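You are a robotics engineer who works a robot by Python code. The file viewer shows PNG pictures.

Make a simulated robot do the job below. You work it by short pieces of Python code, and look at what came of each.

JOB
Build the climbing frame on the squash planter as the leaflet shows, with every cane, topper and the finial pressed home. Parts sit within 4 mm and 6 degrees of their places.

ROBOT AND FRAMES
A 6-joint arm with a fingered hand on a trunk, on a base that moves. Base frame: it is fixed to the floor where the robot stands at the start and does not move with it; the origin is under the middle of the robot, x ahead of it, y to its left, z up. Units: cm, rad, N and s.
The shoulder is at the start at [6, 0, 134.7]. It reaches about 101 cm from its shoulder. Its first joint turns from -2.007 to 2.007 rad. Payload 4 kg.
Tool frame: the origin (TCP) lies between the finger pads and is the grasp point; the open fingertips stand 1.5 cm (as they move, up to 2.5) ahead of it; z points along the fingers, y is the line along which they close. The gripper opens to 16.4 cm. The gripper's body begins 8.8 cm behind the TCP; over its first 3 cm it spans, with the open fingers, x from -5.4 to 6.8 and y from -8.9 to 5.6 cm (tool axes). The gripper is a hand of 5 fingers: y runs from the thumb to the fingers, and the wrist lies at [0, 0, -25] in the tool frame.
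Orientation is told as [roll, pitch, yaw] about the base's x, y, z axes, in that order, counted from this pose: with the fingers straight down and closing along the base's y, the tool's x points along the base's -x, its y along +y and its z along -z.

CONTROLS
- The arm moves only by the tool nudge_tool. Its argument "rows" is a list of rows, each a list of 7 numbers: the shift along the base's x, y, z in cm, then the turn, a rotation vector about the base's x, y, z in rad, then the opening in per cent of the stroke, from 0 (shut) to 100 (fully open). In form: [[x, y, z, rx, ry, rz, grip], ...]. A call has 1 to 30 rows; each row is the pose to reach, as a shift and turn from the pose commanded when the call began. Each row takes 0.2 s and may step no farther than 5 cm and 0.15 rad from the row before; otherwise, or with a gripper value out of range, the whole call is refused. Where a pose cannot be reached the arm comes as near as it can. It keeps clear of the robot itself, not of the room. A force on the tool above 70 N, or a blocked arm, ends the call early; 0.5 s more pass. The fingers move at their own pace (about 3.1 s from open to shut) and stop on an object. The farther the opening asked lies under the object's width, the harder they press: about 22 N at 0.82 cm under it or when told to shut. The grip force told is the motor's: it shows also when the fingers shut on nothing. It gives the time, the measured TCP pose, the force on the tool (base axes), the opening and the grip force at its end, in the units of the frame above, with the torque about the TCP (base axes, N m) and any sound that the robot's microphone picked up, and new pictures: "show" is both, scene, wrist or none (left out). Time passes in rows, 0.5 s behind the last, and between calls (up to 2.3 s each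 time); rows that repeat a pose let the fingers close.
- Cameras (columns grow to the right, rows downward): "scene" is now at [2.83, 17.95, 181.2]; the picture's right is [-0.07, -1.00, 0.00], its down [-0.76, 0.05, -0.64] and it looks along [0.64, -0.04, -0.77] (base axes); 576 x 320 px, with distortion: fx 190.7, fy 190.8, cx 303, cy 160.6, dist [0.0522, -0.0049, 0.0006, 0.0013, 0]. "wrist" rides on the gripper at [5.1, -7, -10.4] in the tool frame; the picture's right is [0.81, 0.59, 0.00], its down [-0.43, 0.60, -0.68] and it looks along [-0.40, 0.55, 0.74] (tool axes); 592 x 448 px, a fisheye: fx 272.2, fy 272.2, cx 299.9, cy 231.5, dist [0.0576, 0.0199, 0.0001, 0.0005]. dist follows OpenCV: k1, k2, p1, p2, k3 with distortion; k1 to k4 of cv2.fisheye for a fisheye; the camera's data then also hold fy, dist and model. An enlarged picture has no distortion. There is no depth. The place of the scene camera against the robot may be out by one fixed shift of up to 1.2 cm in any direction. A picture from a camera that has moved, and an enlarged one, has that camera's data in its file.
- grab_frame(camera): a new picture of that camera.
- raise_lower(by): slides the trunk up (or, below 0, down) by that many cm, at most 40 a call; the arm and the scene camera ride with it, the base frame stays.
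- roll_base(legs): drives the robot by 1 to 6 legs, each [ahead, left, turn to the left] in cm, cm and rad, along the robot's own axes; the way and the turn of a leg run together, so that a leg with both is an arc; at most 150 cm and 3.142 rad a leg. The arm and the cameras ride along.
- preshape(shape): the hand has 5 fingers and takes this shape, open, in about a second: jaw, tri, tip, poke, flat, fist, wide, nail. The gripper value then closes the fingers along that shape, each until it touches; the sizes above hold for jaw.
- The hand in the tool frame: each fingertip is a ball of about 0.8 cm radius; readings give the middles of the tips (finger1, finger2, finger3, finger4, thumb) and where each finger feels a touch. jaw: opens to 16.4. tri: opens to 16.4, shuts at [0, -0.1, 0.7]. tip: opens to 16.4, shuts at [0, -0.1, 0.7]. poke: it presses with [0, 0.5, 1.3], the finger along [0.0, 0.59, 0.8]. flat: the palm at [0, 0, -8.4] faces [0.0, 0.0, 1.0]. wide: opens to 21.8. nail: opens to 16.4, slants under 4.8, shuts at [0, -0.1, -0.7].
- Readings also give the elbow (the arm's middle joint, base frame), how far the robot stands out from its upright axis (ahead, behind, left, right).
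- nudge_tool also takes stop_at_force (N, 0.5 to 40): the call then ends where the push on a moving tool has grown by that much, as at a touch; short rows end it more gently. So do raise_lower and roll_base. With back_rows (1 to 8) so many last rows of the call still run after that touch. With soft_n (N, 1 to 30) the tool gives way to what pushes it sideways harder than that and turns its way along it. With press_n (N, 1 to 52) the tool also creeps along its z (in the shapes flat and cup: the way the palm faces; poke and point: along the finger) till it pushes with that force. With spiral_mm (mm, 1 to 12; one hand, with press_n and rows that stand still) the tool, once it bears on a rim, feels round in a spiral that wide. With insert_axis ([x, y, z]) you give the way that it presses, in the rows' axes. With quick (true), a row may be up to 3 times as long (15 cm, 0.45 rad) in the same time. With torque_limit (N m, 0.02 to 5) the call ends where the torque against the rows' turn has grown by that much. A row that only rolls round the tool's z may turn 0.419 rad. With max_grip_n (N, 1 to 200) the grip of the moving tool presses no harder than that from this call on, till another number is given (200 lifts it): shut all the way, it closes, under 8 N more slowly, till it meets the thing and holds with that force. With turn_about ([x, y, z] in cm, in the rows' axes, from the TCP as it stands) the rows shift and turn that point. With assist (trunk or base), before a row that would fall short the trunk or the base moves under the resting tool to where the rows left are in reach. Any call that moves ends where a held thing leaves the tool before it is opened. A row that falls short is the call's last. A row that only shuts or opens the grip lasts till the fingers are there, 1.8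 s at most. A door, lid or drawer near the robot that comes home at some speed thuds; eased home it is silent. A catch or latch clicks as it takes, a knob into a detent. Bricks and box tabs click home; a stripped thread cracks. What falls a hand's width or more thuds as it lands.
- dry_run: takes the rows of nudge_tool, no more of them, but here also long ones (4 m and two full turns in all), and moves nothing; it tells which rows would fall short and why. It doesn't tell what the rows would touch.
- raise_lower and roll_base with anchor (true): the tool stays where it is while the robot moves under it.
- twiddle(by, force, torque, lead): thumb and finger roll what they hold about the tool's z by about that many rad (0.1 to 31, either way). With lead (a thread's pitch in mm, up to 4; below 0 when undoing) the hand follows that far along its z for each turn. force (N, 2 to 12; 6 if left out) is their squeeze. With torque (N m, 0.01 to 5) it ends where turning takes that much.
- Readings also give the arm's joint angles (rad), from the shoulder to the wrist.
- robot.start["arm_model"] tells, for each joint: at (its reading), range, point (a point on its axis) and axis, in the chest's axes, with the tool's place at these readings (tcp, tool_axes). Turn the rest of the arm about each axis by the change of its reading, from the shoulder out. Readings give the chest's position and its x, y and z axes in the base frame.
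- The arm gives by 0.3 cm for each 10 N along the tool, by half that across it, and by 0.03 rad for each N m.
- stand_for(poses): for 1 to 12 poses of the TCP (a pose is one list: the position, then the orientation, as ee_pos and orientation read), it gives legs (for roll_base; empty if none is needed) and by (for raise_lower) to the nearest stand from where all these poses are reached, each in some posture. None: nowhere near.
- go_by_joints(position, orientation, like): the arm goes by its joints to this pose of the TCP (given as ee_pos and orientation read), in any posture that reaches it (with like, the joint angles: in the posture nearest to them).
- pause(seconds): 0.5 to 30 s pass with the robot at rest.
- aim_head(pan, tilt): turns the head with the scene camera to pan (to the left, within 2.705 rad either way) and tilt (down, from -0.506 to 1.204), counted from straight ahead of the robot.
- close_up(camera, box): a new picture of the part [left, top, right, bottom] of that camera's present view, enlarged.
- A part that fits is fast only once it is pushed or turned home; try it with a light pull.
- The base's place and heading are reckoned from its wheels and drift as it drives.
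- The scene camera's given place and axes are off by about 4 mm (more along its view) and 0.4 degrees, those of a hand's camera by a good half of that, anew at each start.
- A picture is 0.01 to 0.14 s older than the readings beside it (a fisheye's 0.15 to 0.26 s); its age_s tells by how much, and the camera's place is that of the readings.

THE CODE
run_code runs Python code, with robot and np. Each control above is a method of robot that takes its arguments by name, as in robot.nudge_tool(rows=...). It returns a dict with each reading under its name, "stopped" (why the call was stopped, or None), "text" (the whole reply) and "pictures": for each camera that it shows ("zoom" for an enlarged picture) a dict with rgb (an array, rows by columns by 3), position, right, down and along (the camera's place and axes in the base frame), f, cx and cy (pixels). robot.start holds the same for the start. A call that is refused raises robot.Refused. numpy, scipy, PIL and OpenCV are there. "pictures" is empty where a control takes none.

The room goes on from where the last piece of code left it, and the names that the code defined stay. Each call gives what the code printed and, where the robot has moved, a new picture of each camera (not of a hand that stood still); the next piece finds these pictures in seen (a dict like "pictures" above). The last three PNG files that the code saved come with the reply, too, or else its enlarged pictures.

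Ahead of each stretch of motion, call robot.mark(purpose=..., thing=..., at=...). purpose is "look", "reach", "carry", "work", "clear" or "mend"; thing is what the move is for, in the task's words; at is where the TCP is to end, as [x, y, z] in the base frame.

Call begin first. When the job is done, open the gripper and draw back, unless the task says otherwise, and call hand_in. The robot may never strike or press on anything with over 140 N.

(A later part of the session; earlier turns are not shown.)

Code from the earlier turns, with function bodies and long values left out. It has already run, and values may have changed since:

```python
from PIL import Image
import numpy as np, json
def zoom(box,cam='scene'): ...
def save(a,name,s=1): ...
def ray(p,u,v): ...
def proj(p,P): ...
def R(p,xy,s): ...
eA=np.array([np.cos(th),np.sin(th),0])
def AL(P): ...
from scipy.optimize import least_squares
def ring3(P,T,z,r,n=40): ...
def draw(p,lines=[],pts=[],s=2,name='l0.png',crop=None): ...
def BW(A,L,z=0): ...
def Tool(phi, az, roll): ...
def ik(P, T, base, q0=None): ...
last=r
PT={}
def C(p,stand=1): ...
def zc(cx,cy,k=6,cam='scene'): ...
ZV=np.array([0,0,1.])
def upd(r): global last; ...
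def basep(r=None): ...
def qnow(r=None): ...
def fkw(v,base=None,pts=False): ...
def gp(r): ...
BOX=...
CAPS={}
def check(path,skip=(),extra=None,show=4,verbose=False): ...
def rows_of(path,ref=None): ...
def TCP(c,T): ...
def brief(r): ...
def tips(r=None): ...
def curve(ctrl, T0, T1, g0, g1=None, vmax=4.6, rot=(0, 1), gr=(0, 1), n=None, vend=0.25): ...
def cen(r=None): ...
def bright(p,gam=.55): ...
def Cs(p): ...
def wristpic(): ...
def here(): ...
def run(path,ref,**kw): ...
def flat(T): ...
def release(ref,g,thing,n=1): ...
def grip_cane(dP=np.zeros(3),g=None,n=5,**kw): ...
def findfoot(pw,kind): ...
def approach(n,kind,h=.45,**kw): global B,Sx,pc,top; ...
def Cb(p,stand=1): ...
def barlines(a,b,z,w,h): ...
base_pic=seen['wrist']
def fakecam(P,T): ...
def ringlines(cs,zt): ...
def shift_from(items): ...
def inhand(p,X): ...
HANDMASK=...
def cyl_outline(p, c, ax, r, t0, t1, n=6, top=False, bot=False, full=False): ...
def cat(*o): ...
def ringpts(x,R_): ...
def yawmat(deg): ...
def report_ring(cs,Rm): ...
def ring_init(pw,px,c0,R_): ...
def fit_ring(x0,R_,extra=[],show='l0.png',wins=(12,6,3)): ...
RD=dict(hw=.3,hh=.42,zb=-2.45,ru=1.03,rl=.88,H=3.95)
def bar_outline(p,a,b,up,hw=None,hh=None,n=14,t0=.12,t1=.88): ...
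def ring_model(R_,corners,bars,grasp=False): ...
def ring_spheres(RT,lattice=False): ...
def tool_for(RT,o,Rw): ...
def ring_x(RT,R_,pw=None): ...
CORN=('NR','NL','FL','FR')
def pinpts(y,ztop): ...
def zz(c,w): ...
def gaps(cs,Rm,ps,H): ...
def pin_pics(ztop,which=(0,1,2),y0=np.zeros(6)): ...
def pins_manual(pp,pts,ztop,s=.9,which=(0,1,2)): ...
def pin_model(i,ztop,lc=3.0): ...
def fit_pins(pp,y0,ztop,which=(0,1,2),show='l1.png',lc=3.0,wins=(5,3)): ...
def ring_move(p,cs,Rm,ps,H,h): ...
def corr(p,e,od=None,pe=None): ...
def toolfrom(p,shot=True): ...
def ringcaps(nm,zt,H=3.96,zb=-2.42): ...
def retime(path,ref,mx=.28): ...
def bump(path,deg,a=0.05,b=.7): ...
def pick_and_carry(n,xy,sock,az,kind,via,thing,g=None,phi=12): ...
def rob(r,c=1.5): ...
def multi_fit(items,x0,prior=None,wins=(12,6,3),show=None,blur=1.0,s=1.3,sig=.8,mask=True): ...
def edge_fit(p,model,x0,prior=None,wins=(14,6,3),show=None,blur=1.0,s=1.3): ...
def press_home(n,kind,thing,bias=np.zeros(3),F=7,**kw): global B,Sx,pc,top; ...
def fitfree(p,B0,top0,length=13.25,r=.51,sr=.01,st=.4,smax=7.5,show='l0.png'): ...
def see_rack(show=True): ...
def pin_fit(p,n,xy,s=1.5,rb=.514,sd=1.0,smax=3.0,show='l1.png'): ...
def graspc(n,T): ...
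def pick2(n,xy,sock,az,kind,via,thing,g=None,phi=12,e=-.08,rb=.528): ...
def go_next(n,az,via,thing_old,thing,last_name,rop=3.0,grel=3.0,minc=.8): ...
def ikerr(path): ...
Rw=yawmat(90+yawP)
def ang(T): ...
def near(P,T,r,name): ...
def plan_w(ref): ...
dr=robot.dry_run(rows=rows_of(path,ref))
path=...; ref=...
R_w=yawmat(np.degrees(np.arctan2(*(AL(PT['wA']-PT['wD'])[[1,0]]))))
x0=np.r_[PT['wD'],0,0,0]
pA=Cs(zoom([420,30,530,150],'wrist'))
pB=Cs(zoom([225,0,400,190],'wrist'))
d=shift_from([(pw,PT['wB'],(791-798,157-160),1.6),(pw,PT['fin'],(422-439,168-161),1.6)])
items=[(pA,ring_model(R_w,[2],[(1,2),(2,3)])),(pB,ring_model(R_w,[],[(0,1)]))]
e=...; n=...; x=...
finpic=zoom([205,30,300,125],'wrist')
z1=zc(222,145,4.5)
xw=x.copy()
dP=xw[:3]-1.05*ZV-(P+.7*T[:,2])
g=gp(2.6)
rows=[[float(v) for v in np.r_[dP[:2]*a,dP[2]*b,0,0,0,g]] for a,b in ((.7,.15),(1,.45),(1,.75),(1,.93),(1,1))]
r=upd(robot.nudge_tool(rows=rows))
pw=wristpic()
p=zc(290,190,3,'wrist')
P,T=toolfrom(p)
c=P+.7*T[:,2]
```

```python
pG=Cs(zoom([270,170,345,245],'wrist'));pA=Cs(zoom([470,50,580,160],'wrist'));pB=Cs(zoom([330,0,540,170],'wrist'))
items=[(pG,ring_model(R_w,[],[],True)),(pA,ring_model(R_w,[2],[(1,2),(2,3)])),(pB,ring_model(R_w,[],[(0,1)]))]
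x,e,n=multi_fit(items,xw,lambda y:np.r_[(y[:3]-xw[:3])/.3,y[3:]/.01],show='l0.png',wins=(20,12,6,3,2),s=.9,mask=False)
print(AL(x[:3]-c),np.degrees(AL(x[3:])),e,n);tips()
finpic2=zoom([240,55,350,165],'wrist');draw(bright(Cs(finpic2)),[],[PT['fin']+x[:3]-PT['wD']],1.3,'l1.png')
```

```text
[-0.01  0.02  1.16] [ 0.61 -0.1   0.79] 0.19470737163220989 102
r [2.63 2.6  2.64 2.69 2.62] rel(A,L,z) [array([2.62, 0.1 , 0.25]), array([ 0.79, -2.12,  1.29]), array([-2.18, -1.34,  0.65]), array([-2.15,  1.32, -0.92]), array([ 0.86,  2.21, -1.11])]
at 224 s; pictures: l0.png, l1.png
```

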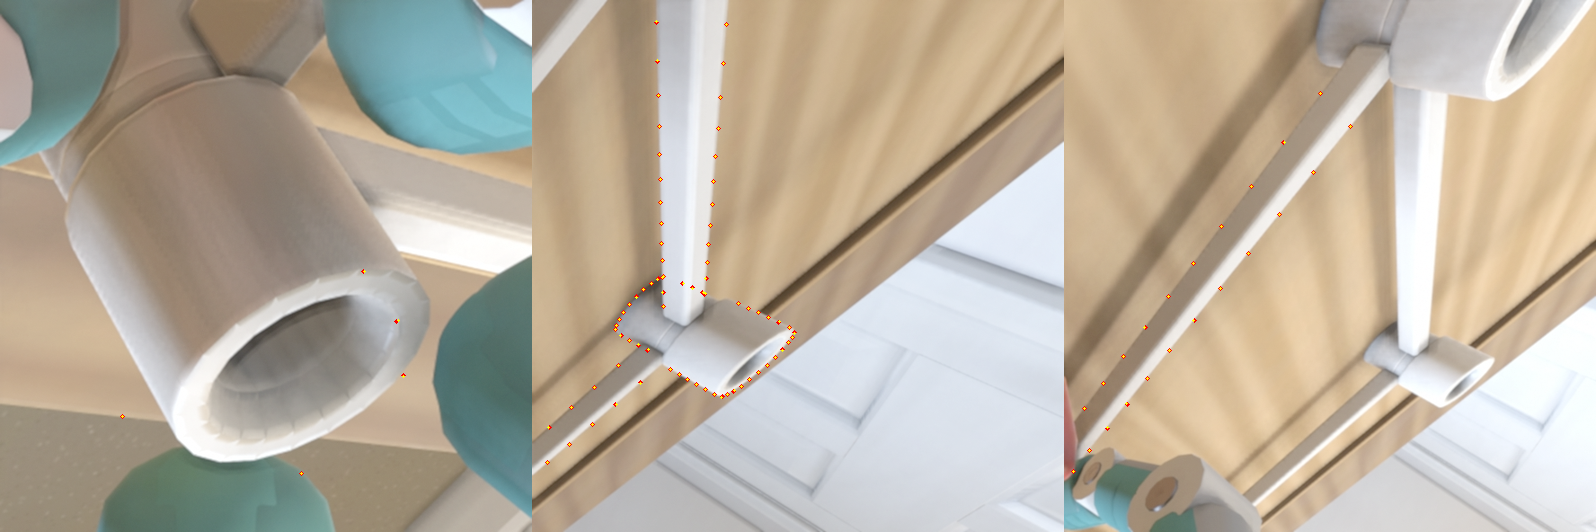

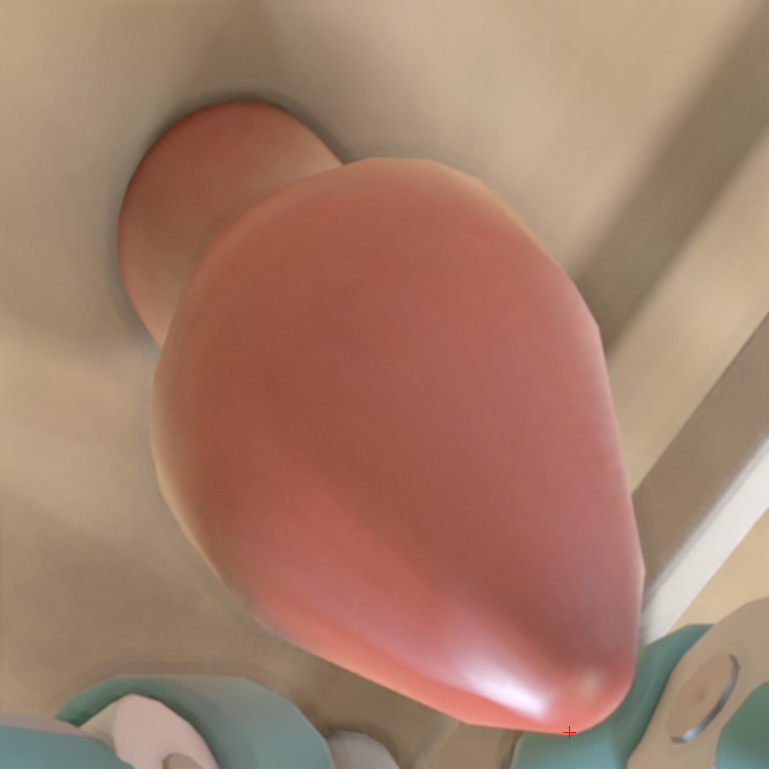

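```python
gf,_=grip_cane(np.array([0,0,.16]),g=gp(2.2),n=5,max_grip_n=16);print(last['fingertips'])
xw=x.copy()
p=zc(290,190,3,'wrist');draw(bright(Cs(p)),[ring3(xw[:3],np.eye(3),0,1.04)],[],1.2,'l0.png')
```

```text
t 226.7 stopped None tipsC [ 56.65 -34.64  85.72] F(A,L,z) [-0.18  0.09  0.1 ] w 2.91 gf 16.1 q [ 0.44  0.75  2.28  1.18 -0.45  0.24]
    mean force: [-0.06, 0.04, 0.06]
    touch: [[1.11, -0.45, 0.24], [0.61, 0.77, 0.06], [-0.5, 0.78, 0.19], [-1.02, -0.4, 0.52], [-0.06, -1.28, 0.56]]
    joints allow a turn about the tool's z of: [2.793, -3.142]
r [1.66 1.46 1.42 1.51 1.84] rel(A,L,z) [array([1.63, 0.19, 0.45]), array([ 0.36, -1.05,  1.03]), array([-1.26, -0.47,  0.62]), array([-1.27,  0.88, -0.17]), array([ 0.5 ,  1.72, -0.53])]
[[1.59, -0.49, 0.33], [0.82, 1.21, 0.33], [-0.94, 1.07, 0.3], [-1.46, -0.4, 0.34], [-0.07, -1.84, 0.37]]
at 227 s; pictures: scene, wrist, l0.png
```

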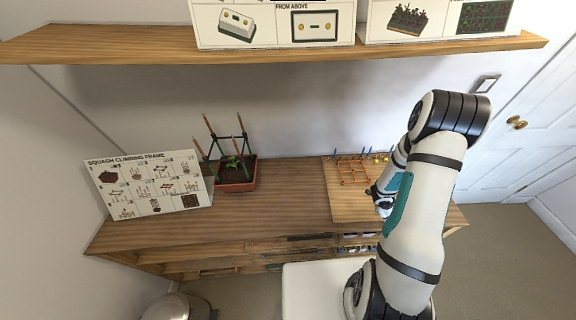

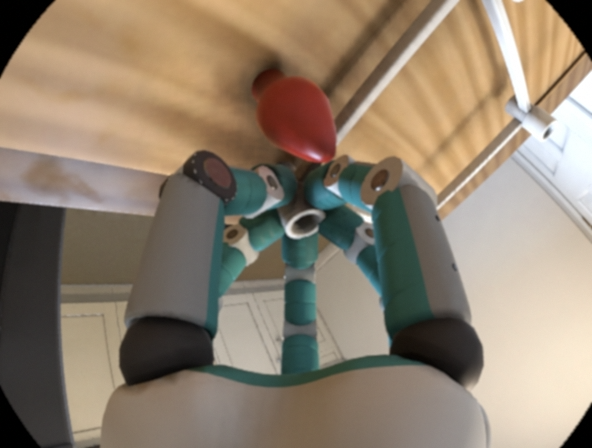

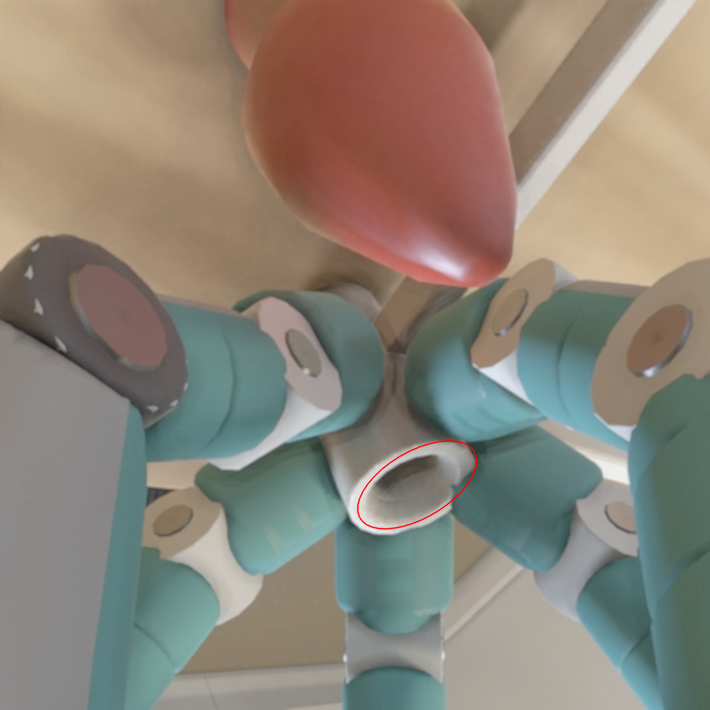

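```python
pw=wristpic()
xi=ring_init(pw,{0:(304,222),2:(548,129)},xw[:3],R_w)
# the third turn from the bar
def f(x):
    cs,Rm=ringpts(x,R_w);q=Cs(pw)
    a,b=proj(q,cs[0]+7*Rm[:,0]+RD['zb']*Rm[:,2]),proj(q,cs[0]+10*Rm[:,0]+RD['zb']*Rm[:,2]);u=(b-a)/np.linalg.norm(b-a)
    return np.r_[proj(q,cs[0])-[304,222],proj(q,cs[2])-[548,129],(np.array([440,8])-a)@[-u[1],u[0]],(x[:3]-xw[:3])/.15,x[3:]/.1]
xi=least_squares(f,xw).x;print(AL(xi[:3]-cen()),np.degrees(AL(xi[3:])))
pG=Cs(zoom([270,185,340,255],'wrist'));pA=Cs(zoom([465,55,585,175],'wrist'));pB=Cs(zoom([330,0,540,170],'wrist'))
items=[(pG,ring_model(R_w,[],[],True)),(pA,ring_model(R_w,[2],[(1,2),(2,3)])),(pB,ring_model(R_w,[],[(0,1)]))]
x,e,n=multi_fit(items,xi,lambda y:np.r_[(y[:3]-xi[:3])/.15,(y[3:]-xi[3:])/.05],show='l0.png',wins=(12,6,3,2),s=.9,mask=False)
cs,Rm=ringpts(x,R_w);report_ring(cs,Rm);print(AL(x[:3]-cen()),e,n)
P,T=toolfrom(pw);RT=(T.T@(cs[0]-P),T.T@Rm);print(RT)
```

```text
[-0.01  0.22  0.81] [-3.64 -2.27  2.18]
corners [array([ 56.73, -34.3 ,  86.65]), array([ 71.1 , -34.08,  86.8 ]), array([ 71.32, -48.39,  88.2 ]), array([ 56.94, -48.61,  88.05])] yaw 0.9 tilt 5.61
[0.07 0.33 0.93] 0.4389766985362956 111
(array([ 0.15,  0.15, -0.23]), array([[ 0.94, -0.29,  0.18],
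       [-0.33, -0.87,  0.35],
       [ 0.05, -0.39, -0.92]]))
at 227 s; pictures: l0.png
```

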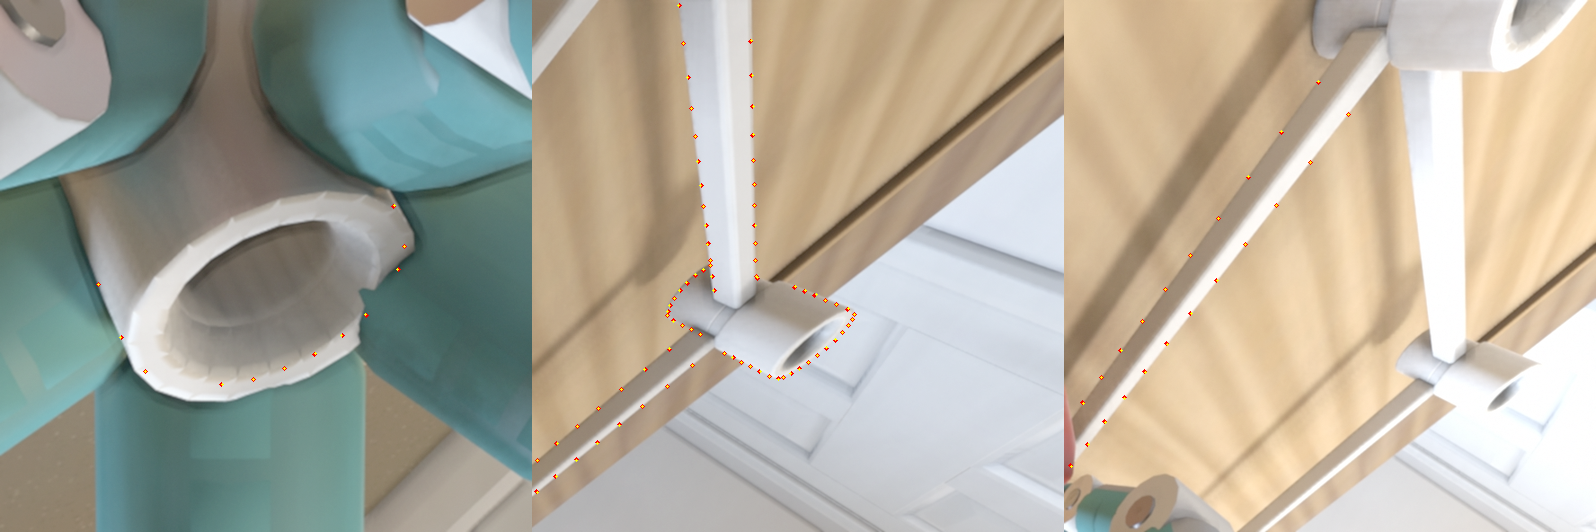

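```python
for k in ['wA','wB','wC','wD','wbar0','wbar1','wbar2','wbar3']: CAPS.pop(k,None)
ref=here();P,T=ref;c0=P+.7*T[:,2]
P1,T1=tool_for(RT,np.r_[PT['NR'][:2],121.4+1.4+3.96],Rw);cg=P1+.7*T1[:,2];print(ang(T1),AL(cg))
ex=ring_spheres(RT)
path=[(P+.6*ZV,T,0)]+curve([c0+.6*ZV,c0+4*ZV,c0+11*ZV,BW(64,-26,108),BW(71,-2,125),BW(74.5,16,128.3),cg+BW(-.5,-4,1.6),cg],T,T1,0,rot=(.1,.8))
Q=check(path,extra=ex,verbose=True,show=8);print(len(retime(path,ref)))
```

```text
(np.float64(66.7), np.float64(6.6)) [ 76.94  32.29 125.83]
0 [ 56.63 -34.27  86.94] [ 0.44  0.73  2.28  1.23 -0.45  0.19] 0.0
1 [ 56.63 -34.27  88.71] [ 0.44  0.67  2.3   1.3  -0.44  0.12] 0.0
2 [ 56.63 -34.27  91.37] [ 0.44  0.59  2.33  1.42 -0.42 -0.02] 0.0
3 [ 56.7  -34.18  94.9 ] [ 0.43  0.48  2.36  1.6  -0.42 -0.22] 0.0
4 [ 57.95 -32.71  98.84] [ 0.39  0.36  2.37  1.84 -0.43 -0.48] 0.0
5 [ 59.77 -30.55 102.22] [ 0.33  0.27  2.37  2.03 -0.46 -0.71] 0.0
6 [ 61.65 -28.01 105.3 ] [ 0.27  0.19  2.36  2.18 -0.49 -0.91] 0.0
7 [ 63.22 -25.08 108.18] [ 0.2   0.11  2.35  2.31 -0.53 -1.09] 0.0
8 [ 64.57 -21.92 110.92] [ 0.14  0.04  2.34  2.42 -0.56 -1.27] 0.0
9 [ 65.77 -18.61 113.56] [ 0.07 -0.02  2.32  2.52 -0.6  -1.44] 0.0
10 [ 66.85 -15.2  116.12] [ 0.01 -0.06  2.29  2.61 -0.64 -1.6 ] 0.0
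11 [ 67.86 -11.71 118.59] [-0.05 -0.1   2.25  2.69 -0.68 -1.75] 0.0
12 [ 68.86  -8.12 120.91] [-0.11 -0.11  2.2   2.77 -0.72 -1.89] 0.0
13 [ 69.84  -4.41 123.03] [-0.17 -0.11  2.14  2.83 -0.76 -2.01] 0.0
14 [ 70.8   -0.55 124.9 ] [-0.24 -0.1   2.08  2.86 -0.8  -2.08] 0.23
15 [ 71.73   3.47 126.4 ] [-0.32 -0.07  2.01  2.86 -0.83 -2.12] 0.71
16 [ 72.6    7.66 127.41] [-0.39 -0.02  1.94  2.86 -0.85 -2.14] 1.06
17 [ 73.42  11.93 128.07] [-0.46  0.03  1.86  2.86 -0.87 -2.15] 1.29
18 [ 74.21  16.25 128.49] [-0.53  0.1   1.78  2.86 -0.9  -2.13] 1.23
19 [ 74.95  20.61 128.58] [-0.59  0.18  1.67  2.86 -0.93 -2.08] 0.91
20 [ 75.64  24.97 128.23] [-0.64  0.27  1.57  2.86 -0.97 -2.03] 0.62
21 [ 76.14  28.36 127.64] [-0.68  0.34  1.48  2.86 -0.99 -2.  ] 0.42
22 [ 76.48  30.78 127.  ] [-0.7   0.39  1.42  2.86 -1.   -1.98] 0.28
23 [ 76.67  32.25 126.47] [-0.72  0.43  1.38  2.86 -1.01 -1.96] 0.2
rows 24 max dq 0.26 ik err 1.29 min|q5| 0.42 q end [-0.72  0.43  1.38  2.86 -1.01 -1.96] clear [('bench', (0.3, 0)), ('shelf', (1.2, 23)), ('nFL', (1.2, 23)), ('nFR', (1.2, 23)), ('nNL', (1.2, 23)), ('nNR', (1.2, 23)), ('fin', (1.5, 0)), ('oNR', (4.5, 0))]
24
at 227 s; pictures: none, as the robot has not moved
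```

```python
for k,v in list(globals().items()):
    if isinstance(v,dict) and 'rgb' in v:
        e=BW(74.5,AL(v['position'])[1],148);u=proj(C(v),e) if 'along' in v else None
        print(k,v['rgb'].shape,AL(v['position']),np.round(AL(v['along']),2),np.round(u))
b=basep();print(b)
for dz in (0,5,10,15,20):
    bb=np.array(b,float);bb[3]+=dz
    q,e=ik(P1,T1,bb,Q[-1]);o=fkw(q,pts=True)[2] if dz==0 else None;print(dz,q,round(e,2))
print([AL(a) for a in fkw(Q[-1],pts=True)[2]])
```

```text
p (592, 592, 3) [ 63.02 -24.71  93.47] [-0.5  -0.71 -0.49] [-341. -342.]
S (320, 576, 3) [ 10.28  14.98 181.2 ] [ 0.56 -0.32 -0.77] [196.  94.]
zsf (320, 576, 3) [ 10.28  14.98 181.2 ] [ 0.56 -0.32 -0.77] [268. 139.]
z1 (320, 576, 3) [ 19.51  10.76 171.22] [ 0.64 -0.04 -0.77] [ 558. -205.]
z2 (592, 592, 3) [ 75.4   11.91 119.01] [ 0.82 -0.57  0.08] [10819.  4742.]
z3 (592, 592, 3) [ 75.4   11.91 119.01] [ 0.82 -0.57  0.08] [25729. 10919.]
Wp (448, 592, 3) [ 35.42 -50.66 126.56] [ 0.59  0.32 -0.74] [105. 643.]
ZH0 (320, 576, 3) [ 10.28  14.98 181.2 ] [ 0.56 -0.32 -0.77] [-432.  -19.]
zb (320, 576, 3) [ 10.28  14.98 181.2 ] [ 0.56 -0.32 -0.77] [  31. -165.]
zh (320, 576, 3) [ 10.28  14.98 181.2 ] [ 0.56 -0.32 -0.77] [-560.    2.]
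S1 (320, 576, 3) [ 19.62  10.74 171.22] [ 0.64 -0.04 -0.77] [284.  63.]
Wr1 (448, 592, 3) [ 70.85 -37.57 116.52] [ 0.4   0.55 -0.74] [330.  -0.]
za (320, 576, 3) [ 19.62  10.74 171.22] [ 0.64 -0.04 -0.77] [-794.  199.]
zb2 (320, 576, 3) [ 19.62  10.74 171.22] [ 0.64 -0.04 -0.77] [625. 216.]
zc2 (320, 576, 3) [ 19.62  10.74 171.22] [ 0.64 -0.04 -0.77] [-96. 242.]
Z2 (320, 576, 3) [ 19.61  10.88 171.21] [ 0.64 -0.04 -0.77] [  -1. -417.]
W2b (592, 592, 3) [78.33 -1.47 97.64] [ 0.76 -0.65  0.07] [68098. 30125.]
Z3 (320, 576, 3) [ 19.63  10.87 171.21] [ 0.64 -0.04 -0.77] [  -1. -357.]
Z4 (320, 576, 3) [ 19.62  10.86 171.21] [ 0.64 -0.04 -0.77] [  -1. -357.]
W5 (592, 592, 3) [ 77.65  50.01 111.55] [ 0.94 -0.34 -0.02] [-5007. -1832.]
Z5 (320, 576, 3) [ 19.58  11.21 171.17] [ 0.64 -0.05 -0.77] [ 639. -387.]
W5b (592, 592, 3) [ 77.65  50.01 111.55] [ 0.94 -0.34 -0.02] [-6059. -2916.]
W6 (592, 592, 3) [ 77.95  50.15 108.87] [ 0.94 -0.34  0.05] [-19304.  -8120.]
W7 (592, 592, 3) [ 77.78  50.27 106.47] [ 0.94 -0.34  0.05] [-35327. -14842.]
W8 (592, 592, 3) [ 85.41 -43.54  93.86] [ 0.49 -0.87  0.09] [-199863. -114897.]
Z6 (320, 576, 3) [ 19.62  10.76 171.22] [ 0.64 -0.04 -0.77] [ 604. -416.]
W9 (592, 592, 3) [ 63.72  51.24 108.37] [ 0.92 -0.38  0.13] [1347.  777.]
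W9t (592, 592, 3) [ 63.62  37.25 123.22] [ 0.91 -0.41  0.05] [3130.  936.]
W9c (592, 592, 3) [ 78.03  36.97 109.24] [ 0.91 -0.42 -0.03] [-5134. -2592.]
pc (592, 592, 3) [ 62.93  36.9  122.44] [ 0.91 -0.41  0.05] [2867.  977.]
base_pic (448, 592, 3) [ 63.36  37.25 106.38] [ 0.9  -0.42  0.06] [682. 344.]
Wa (592, 592, 3) [62.14 -0.96 98.6 ] [-0.35 -0.83 -0.44] [-1042. -1097.]
Wb (592, 592, 3) [62.12 -0.59 92.27] [-0.35 -0.83 -0.44] [-708.   37.]
pw (448, 592, 3) [ 63.02 -24.71  93.47] [-0.5  -0.71 -0.49] [118.  23.]
Z7 (320, 576, 3) [ 19.64  10.84 171.21] [ 0.64 -0.04 -0.77] [ 574. -271.]
ps (320, 576, 3) [ 19.53  10.95 171.2 ] [ 0.64 -0.04 -0.77] [283.  63.]
z4 (320, 576, 3) [ 19.53  10.95 171.2 ] [ 0.64 -0.04 -0.77] [ 159. -238.]
z5 (592, 592, 3) [ 75.4   11.91 119.01] [ 0.82 -0.57  0.08] [10819.  4742.]
z6 (592, 592, 3) [81.67 -2.2  97.68] [ 0.76 -0.64 -0.09] [-1938. -1217.]
pA (592, 592, 3) [ 63.14 -24.51  93.56] [-0.5  -0.71 -0.49] [-894.   68.]
pB (592, 592, 3) [ 63.14 -24.51  93.56] [-0.5  -0.71 -0.49] [-452.  188.]
finpic (592, 592, 3) [ 63.28 -25.09  97.02] [-0.5  -0.71 -0.49] [-559. -161.]
pG (592, 592, 3) [ 63.14 -24.51  93.56] [-0.5  -0.71 -0.49] [-1756. -1951.]
finpic2 (592, 592, 3) [ 63.02 -24.66  93.19] [-0.5  -0.71 -0.49] [-787. -379.]
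[18.41, 0.75, 0.445, 124.54]
0 [-0.72  0.43  1.38  2.86 -1.01 -1.96] 0.2
5 [-0.72  0.46  1.46  2.85 -0.9  -1.94] 0.0
10 [-0.72  0.5   1.52  2.83 -0.8  -1.9 ] 0.0
15 [-0.72  0.56  1.57  2.79 -0.71 -1.85] 0.0
20 [-0.72  0.63  1.59  2.75 -0.62 -1.79] 0.0
[array([ 22.74,  -7.25, 114.58]), array([ 22.72,  -7.25, 124.58]), array([ 26.02,  -4.35, 134.21]), array([ 36.4 ,   4.78, 155.04]), array([ 46.54,  13.67, 155.79]), array([ 66.65,  31.28, 149.35]), array([ 69.45,  31.56, 142.94])]
at 227 s; pictures: none, as the robot has not moved
```

```python
Ls=np.linspace(-50,100,60)
lines=[np.array([BW(a,l,z) for l in Ls]) for a,z in ((73.5,148.4),(75.5,147.6))]
def vis(p,X):
    v=X-p['position'];return X[(v@p['along'])/np.linalg.norm(v,axis=1)>.3]
draw(bright(C(base_pic)),[vis(base_pic,l) for l in lines],[],1.8,'l0.png')
zs=zc(290,55,4);draw(Cs(zs),[np.array([BW(a,l,z) for l in np.linspace(-5,35,5)]) for a,z in ((73.5,148.4),(75.5,147.6))],[],1.6,'l1.png')
```

```text
at 227 s; pictures: l0.png, l1.png
```

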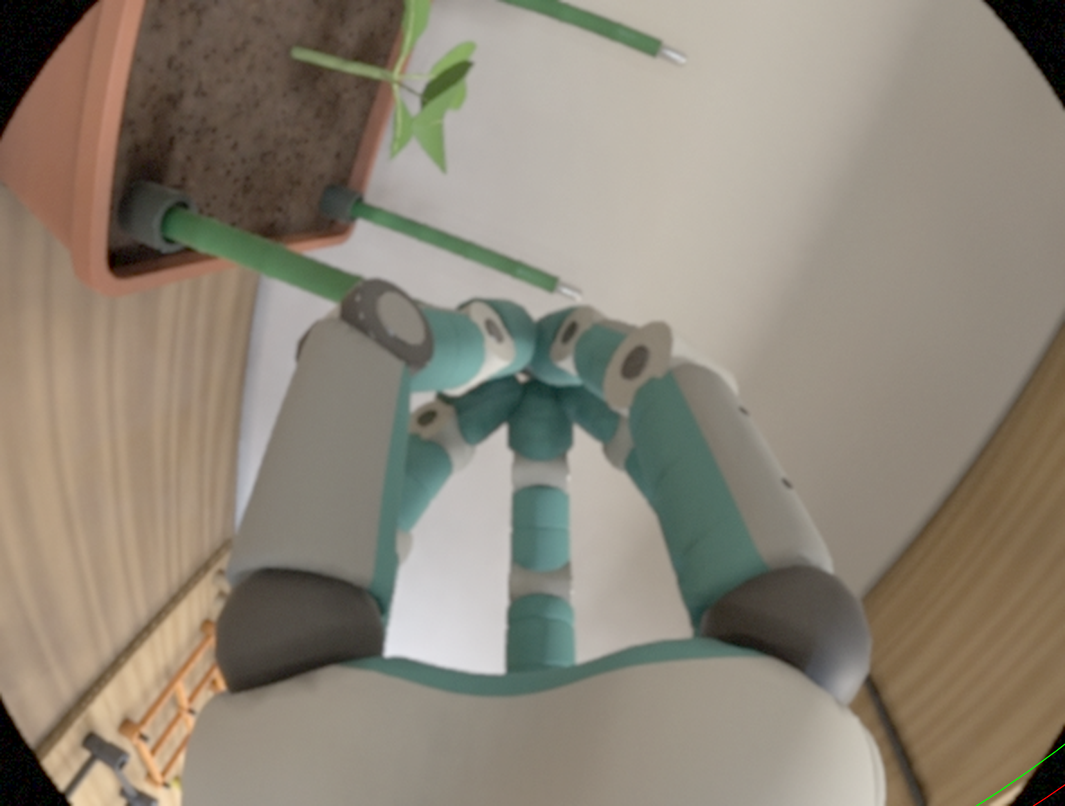

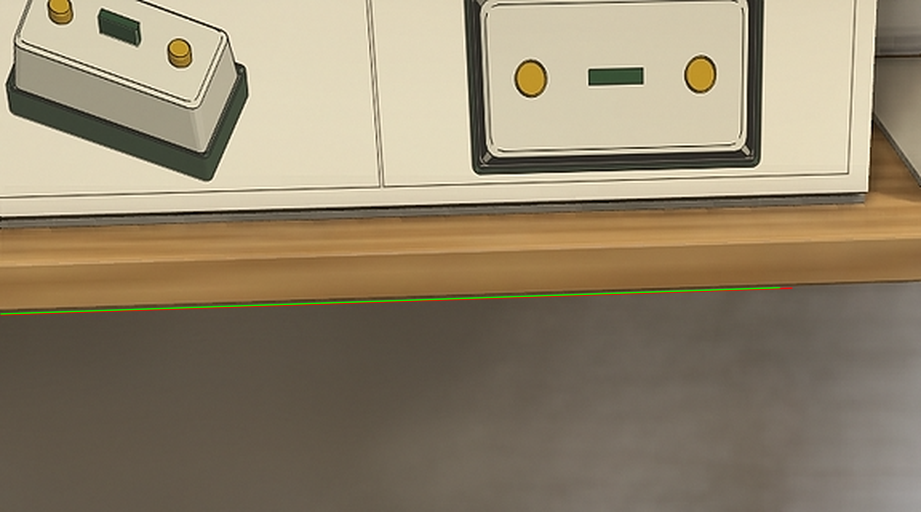

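```python
def fakepic(c,T):
    P0,T0=toolfrom(base_pic);q=dict(base_pic);P=TCP(c,T);M=T@T0.T
    q.update(position=P+M@(base_pic['position']-P0),right=M@base_pic['right'],down=M@base_pic['down'],along=M@base_pic['along']);return C(q)
q=fakepic(BW(77.37,46.76,123.75),Tool(12,18,54))
for u in ((500,408),(545,378),(590,348)):
    o,d=ray(q,*u);t=(148-o[2])/d[2];print('front',AL(o+d*t))
for u in ((447,265),(520,165)):
    o,d=ray(q,*u);t=(98.4-o@eA)/(d@eA);print('wall',AL(o+d*t))
o,d=R(C(base_pic),(1010,795),1.8);print(AL(o+d*(148-o[2])/d[2]))
for u in ((870,595),(1000,420)):
    o,d=R(C(base_pic),u,1.8);print('wall',AL(o+d*(98.4-o@eA)/(d@eA)))
# size of the wrist housing from the scene picture
pp_=robot.grab_frame(camera='scene')['pictures']['scene'];o=fkw(qnow(),pts=True)[2];u=proj(Cs(pp_),o[5]);print(u)
z=zc(u[0],u[1],6);q=Cs(z);v=o[5]-q['position'];v/=np.linalg.norm(v);e1=np.cross(v,ZV);e1/=np.linalg.norm(e1);e2=np.cross(v,e1);th=np.linspace(0,6.3,40)
draw(q,[o[5]+rr*(np.outer(np.cos(th),e1)+np.outer(np.sin(th),e2)) for rr in (4,5.5)],[o[5],o[6]],1.6,'l1.png')
```

```text
front [ 77.1   36.59 148.  ]
front [ 76.25  41.94 148.  ]
front [ 75.19  46.44 148.  ]
wall [ 98.4   40.83 147.49]
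wall [ 98.4   58.59 149.99]
[ 74.91  19.08 148.  ]
wall [ 98.4   16.8  147.42]
wall [ 98.4   38.38 146.35]
[381.86 193.98]
at 227 s; pictures: l1.png
```

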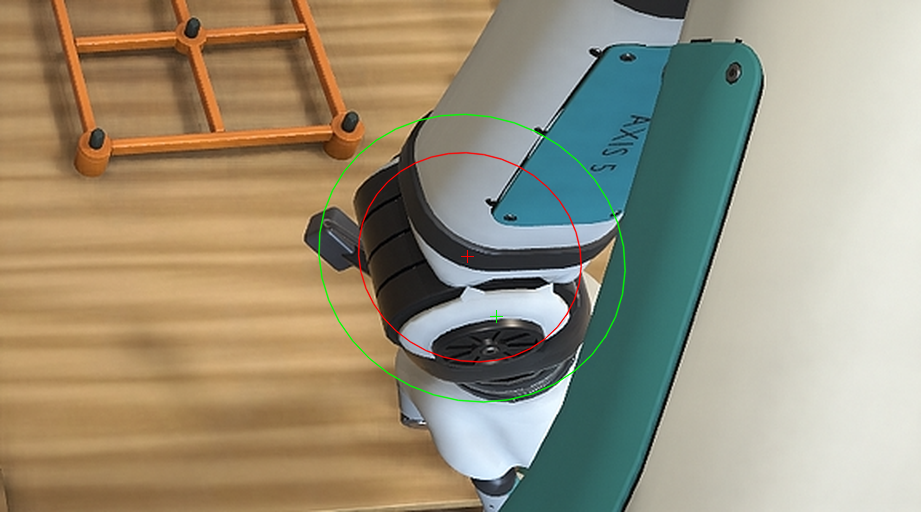

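```python
BOX['shelf']=([74.3,-61,147.5],[100,110,190])
_bp=basep
def plan_ring(ref,RT,zt,hover=1.4,H=3.96):
    P,T=ref;c0=P+.7*T[:,2];P1,T1=tool_for(RT,np.r_[PT['NR'][:2],zt+hover+H],Rw);cg=P1+.7*T1[:,2]
    return curve([c0,c0+BW(1.5,2,4),BW(68,-12,120),BW(73.5,12,128.3),cg+BW(-.5,-4,1.3),cg],T,T1,0,rot=(0,.97))
ref=here();ref2=(ref[0]+13*ZV,ref[1])
basep=lambda:[_bp()[0],_bp()[1],_bp()[2],_bp()[3]+13]
path=bump(plan_ring(ref2,RT,121.4),-10,a=0,b=1);Q=check(path,extra=ex,verbose=True,show=8)
basep=_bp
```

```text
0 [ 57.21 -33.38 100.8 ] [ 0.41  0.7   2.29  1.28 -0.44  0.15] 0.0
1 [ 58.13 -31.78 102.8 ] [ 0.36  0.64  2.31  1.4  -0.43  0.05] 0.0
2 [ 59.35 -29.45 105.27] [ 0.3   0.56  2.33  1.56 -0.43 -0.1 ] 0.0
3 [ 60.89 -26.36 108.19] [ 0.21  0.47  2.35  1.76 -0.45 -0.28] 0.0
4 [ 62.43 -23.16 110.99] [ 0.13  0.39  2.35  1.94 -0.48 -0.46] 0.0
5 [ 63.95 -19.88 113.7 ] [ 0.05  0.32  2.34  2.09 -0.51 -0.62] 0.0
6 [ 65.4  -16.45 116.24] [-0.03  0.27  2.32  2.22 -0.56 -0.76] 0.0
7 [ 66.76 -12.85 118.59] [-0.11  0.22  2.29  2.32 -0.6  -0.89] 0.0
8 [ 68.02  -9.09 120.73] [-0.18  0.19  2.25  2.39 -0.63 -1.  ] 0.0
9 [ 69.17  -5.18 122.64] [-0.25  0.17  2.21  2.46 -0.66 -1.11] 0.0
10 [ 70.21  -1.13 124.31] [-0.32  0.16  2.17  2.51 -0.68 -1.21] 0.0
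11 [ 71.15   3.03 125.72] [-0.39  0.17  2.12  2.56 -0.69 -1.32] 0.0
12 [ 72.08   7.26 126.92] [-0.45  0.18  2.06  2.61 -0.7  -1.43] 0.0
13 [ 73.    11.56 127.83] [-0.5   0.21  1.99  2.65 -0.71 -1.54] 0.0
14 [ 73.89  15.93 128.35] [-0.55  0.26  1.91  2.7  -0.71 -1.65] 0.0
15 [ 74.72  20.35 128.34] [-0.6   0.32  1.83  2.74 -0.71 -1.74] 0.0
16 [ 75.51  24.76 127.93] [-0.64  0.39  1.74  2.78 -0.72 -1.81] 0.0
17 [ 76.08  28.21 127.43] [-0.67  0.45  1.66  2.8  -0.72 -1.86] 0.0
18 [ 76.46  30.71 126.91] [-0.7   0.5   1.59  2.81 -0.73 -1.88] 0.0
19 [ 76.67  32.25 126.47] [-0.72  0.54  1.55  2.81 -0.74 -1.87] 0.0
rows 20 max dq 0.2 ik err 0.0 min|q5| 0.43 q end [-0.72  0.54  1.55  2.81 -0.74 -1.87] clear [('nFL', (1.2, 19)), ('nFR', (1.2, 19)), ('nNL', (1.2, 19)), ('nNR', (1.2, 19)), ('shelf', (2.0, 19)), ('wall', (5.1, 13)), ('fin', (9.7, 0)), ('oNR', (12.1, 0))]
at 227 s; pictures: none, as the robot has not moved
```

```python
robot.mark(purpose='carry',thing='white ring',at=(path[-1][0]-2.8*ZV).tolist())
r=upd(robot.raise_lower(by=13));brief(r);tips()
pw=wristpic();x1=ring_x(RT,R_w,pw);cs,Rm=ringpts(x1,R_w)
u2=proj(Cs(pw),cs[2]);print(u2)
if not r['stopped']:
    ref=here();path=bump(plan_ring(ref,RT,121.4),-10,a=0,b=1);check(path,extra=ex)
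    pA=Cs(zoom([465,55,585,175],'wrist'));pB=Cs(zoom([330,0,540,170],'wrist'));pG=Cs(zoom([270,185,340,255],'wrist'))
    items=[(pA,ring_model(R_w,[2],[(1,2),(2,3)])),(pB,ring_model(R_w,[],[(0,1)]))]
    x,e,n=multi_fit(items,x1,lambda y:np.r_[(y[:3]-x1[:3])/.1,(y[3:]-x1[3:])/.05],show='l0.png',wins=(20,12,6,3,2),s=.9,mask=False)
    print('change',AL(x[:3]-x1[:3]),np.degrees(AL(x[3:]-x1[3:])),e,n)
    if np.degrees(np.linalg.norm(x[3:]-x1[3:]))<1.0 and e<.6 and ikerr(path)<.05:
        run(path,ref);tips()
```

```text
t 228.9 stopped None tipsC [ 56.59 -34.59  98.69] F(A,L,z) [ 0.31  0.18 -1.6 ] w 2.91 gf 15.9 q [ 0.44  0.75  2.28  1.18 -0.45  0.24]
    touch: [[1.0, -0.48, 0.21], [0.67, 0.91, 0.09], [-0.34, 0.79, 0.16], [-1.04, -0.44, 0.57], [-0.14, -1.21, 0.62]]
r [1.66 1.46 1.42 1.51 1.84] rel(A,L,z) [array([1.63, 0.19, 0.45]), array([ 0.36, -1.05,  1.03]), array([-1.26, -0.47,  0.62]), array([-1.27,  0.88, -0.17]), array([ 0.5 ,  1.72, -0.53])]
[549.09 131.52]
rows 20 max dq 0.2 ik err 0.0 min|q5| 0.43 q end [-0.72  0.54  1.56  2.8  -0.74 -1.86] clear [('nFL', (1.2, 19)), ('nFR', (1.2, 19)), ('nNL', (1.2, 19)), ('nNR', (1.2, 19))]
change [-0.06  0.12  0.21] [0.37 0.55 0.16] 0.18423098531437596 99
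t 233.7 stopped None tipsC [ 76.91  32.39 126.  ] F(A,L,z) [ 0.38  1.04 -0.7 ] w 2.92 gf 16.4 q [-0.71  0.53  1.56  2.8  -0.74 -1.85]
    touch: [[1.01, -0.38, 0.19], [0.57, 0.87, 0.21], [-0.49, 0.81, 0.29], [-0.94, -0.49, 0.34], [-0.03, -1.31, 0.57]]
    joints allow a turn about the tool's z of: [4.887, -1.047]
r [1.61 1.46 1.42 1.46 1.84] rel(A,L,z) [array([-0.07,  1.59,  0.45]), array([1.16, 0.32, 0.91]), array([ 0.48, -1.27,  0.58]), array([-1.07, -1.07, -0.06]), array([-1.75,  0.57, -0.36])]
at 234 s; pictures: scene, wrist, l0.png
```

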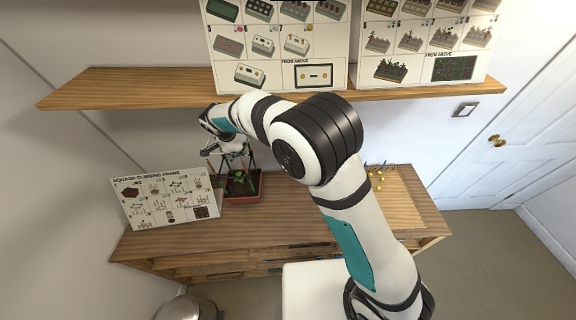

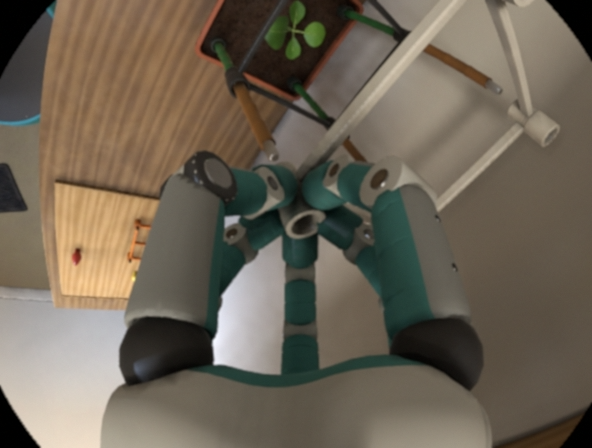

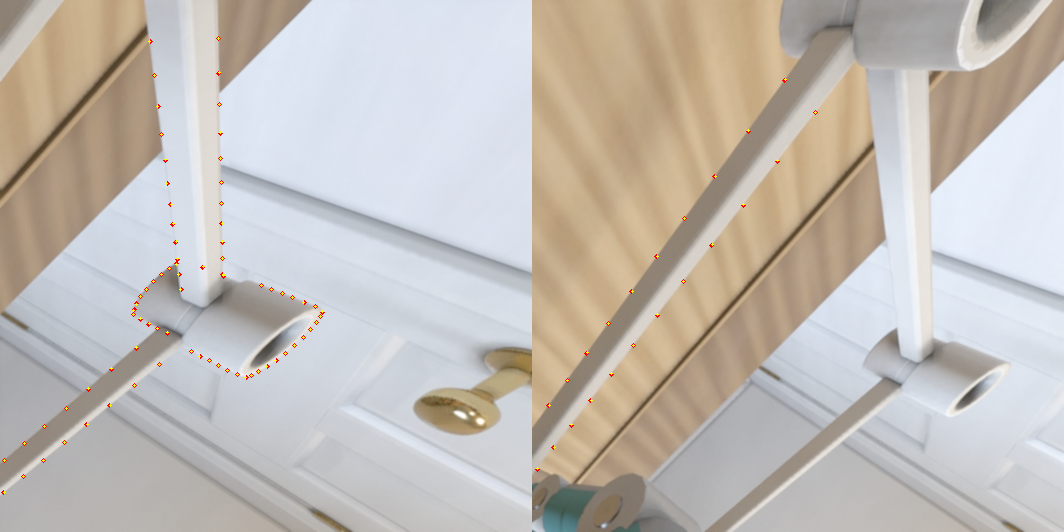

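```python
pw=wristpic();x1=ring_x(RT,R_w,pw);cs,Rm=ringpts(x1,R_w)
ps,_=pinpts(np.zeros(6),121.4)
draw(bright(Cs(pw)),[[p_,p_-11*ZV] for p_ in ps],list(cs)+[c-3.96*Rm[:,2] for c in cs],1.8,'l0.png')
pN=Cs(zoom([235,115,305,185],'wrist'));pF=Cs(zoom([465,60,570,165],'wrist'));pL=Cs(zoom([400,0,545,110],'wrist'))
Image.fromarray(np.hstack([bright(pN)['rgb'],bright(pF)['rgb']])).save('l1.png');save(bright(pL)['rgb'],'l2.png')
```

```text
at 234 s; pictures: l0.png, l1.png, l2.png
```

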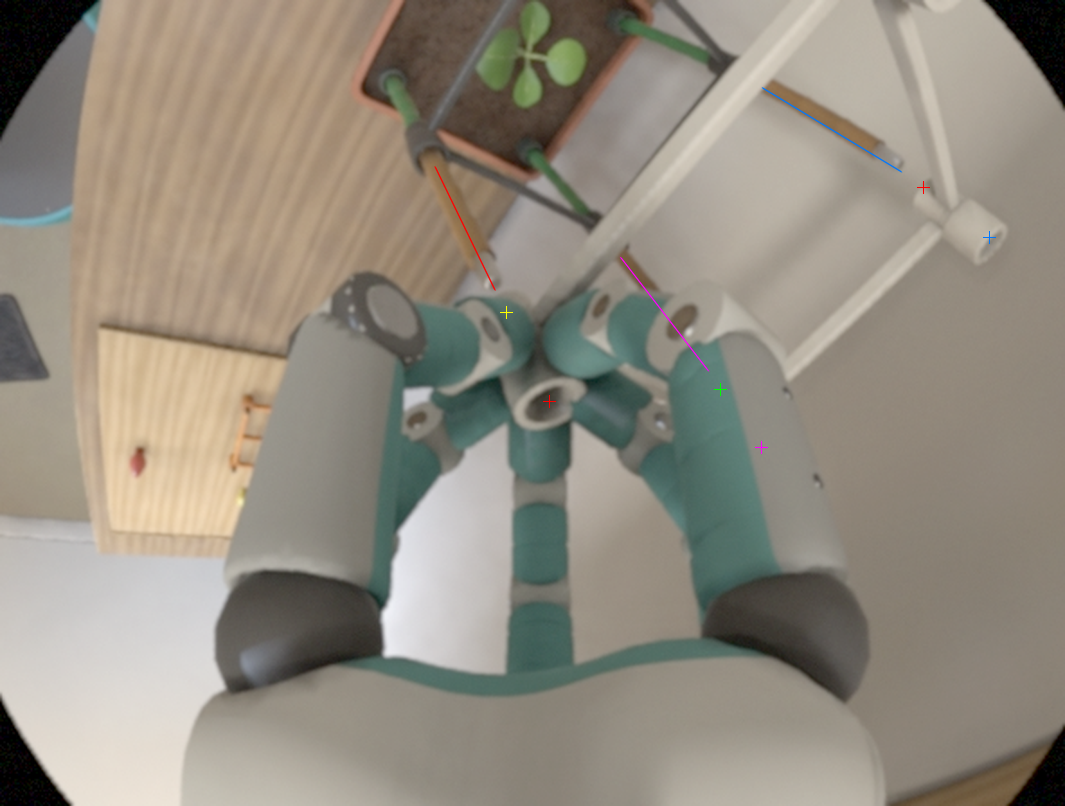

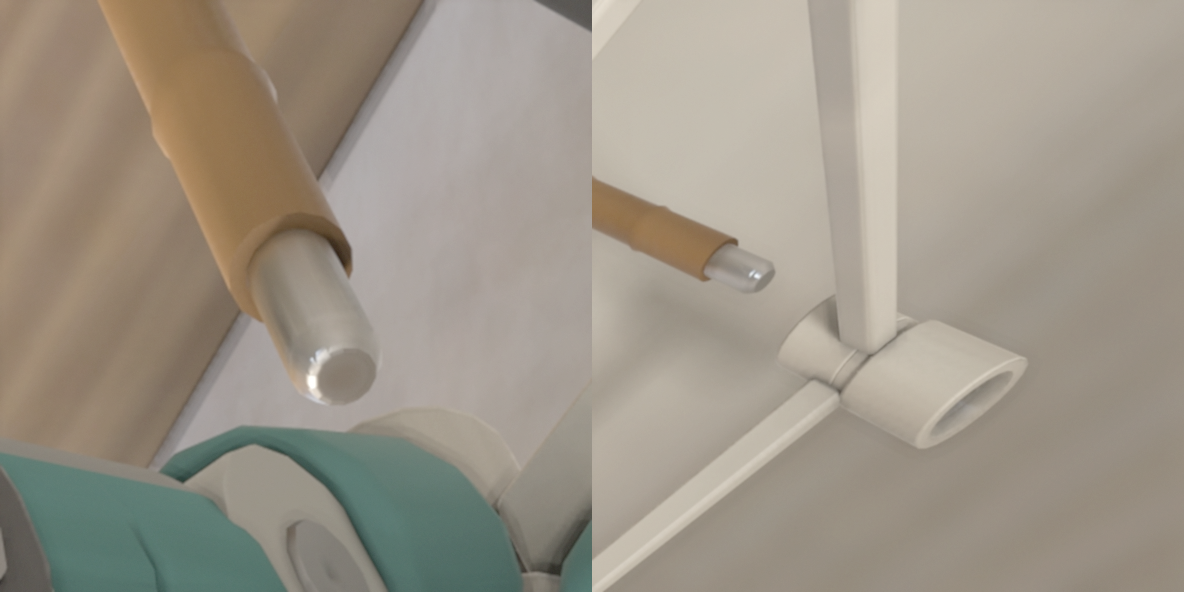

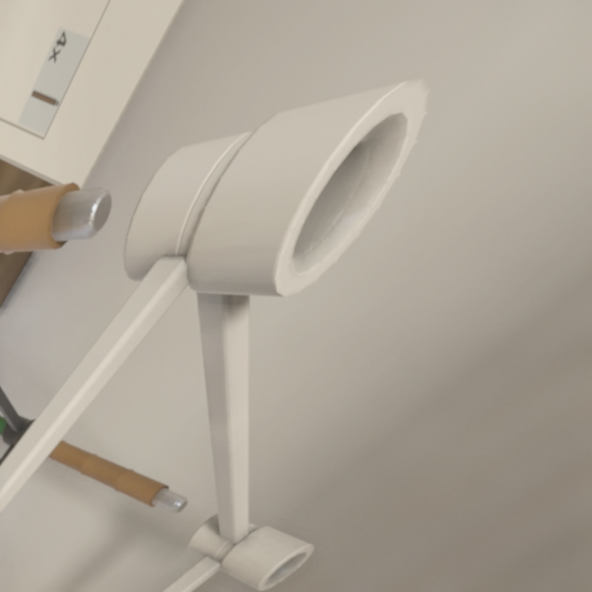

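```python
pG=Cs(zoom([270,185,340,255],'wrist'))
def f(x):
    cs,Rm=ringpts(x,R_w)
    return np.r_[(proj(pL,cs[1])-[352,190])/3,(proj(pF,cs[2])-[383,403])/2,(proj(Cs(pw),cs[0])-[304,222])/.7,(x[:3]-x1[:3])/.15]
o=least_squares(f,x1);xi=o.x;print(o.fun.round(1))
def bot0(x,p):
    cs,Rm=ringpts(x,R_w);X,N=cyl_outline(p,cs[0],Rm[:,2],RD['rl'],-RD['H'],-2.6,n=0,bot=True);u=proj(p,X);k=(u[:,0]>365)&(u[:,0]<505)
    return X[k],N[k]
X_,N_=cyl_outline(pN,ringpts(xi,R_w)[0][0],ringpts(xi,R_w)[1][:,2],RD['rl'],-RD['H'],-2.6,n=0,bot=True);u=proj(pN,X_);kk=(u[:,0]>380)&(u[:,0]<500)
def bot0(x,p):
    cs,Rm=ringpts(x,R_w);X,N=cyl_outline(p,cs[0],Rm[:,2],RD['rl'],-RD['H'],-2.6,n=0,bot=True);return X[kk],N[kk]
items=[(pN,bot0),(pF,ring_model(R_w,[2],[(1,2),(2,3)])),(pL,ring_model(R_w,[1],[(0,1),(1,2)])),(pG,ring_model(R_w,[],[],True))]
x,e,n=multi_fit(items,xi,lambda y:np.r_[(y[:3]-xi[:3])/.3],show='l0.png',wins=(10,6,3,2),s=1.0,mask=False)
cs,Rm=ringpts(x,R_w);report_ring(cs,Rm);print(e,n)
pp=[pN,pL,pF]
y0=pins_manual(pp,[((345,374),(295,265)),((100,212),(65,215)),((173,276),(130,260))],121.4,s=1.0)
y,ps,Rp=fit_pins(pp,y0,121.4,wins=(4,2.5),lc=2.0)
gaps(cs,Rm,ps,3.96)
```

```text
[ 0.   0.4  0.1 -0.2 -0.  -0.1 -1.   0.1  0.2]
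corners [array([ 76.6 ,  32.53, 126.87]), array([ 77.18,  46.89, 126.98]), array([ 91.55,  46.31, 127.11]), array([ 90.96,  31.94, 127.  ])] yaw 87.67 tilt 0.66
0.39794124628669714 159
manual [-0.08  0.21 -0.17] [ 0.54 -0.07  0.13] [-0.2 -1.4  0.2  2.3  0.3 -0.2 -0.1  0.3  0.1  0.9 -0.2 -1.  -0.4  0.4 -0.4  1.2 -0.2  0.5]
pins seen - map [-0.1   0.2  -0.08] [ 0.27 -0.42 -0.12] res 0.37 84
sleeve mouth - pin top [array([-0.06,  0.05,  1.53]), array([0.37, 0.05, 1.74]), array([ 0.36, -0.39,  1.88]), array([-0.07, -0.38,  1.67])]
at 234 s; pictures: l0.png, l1.png
```

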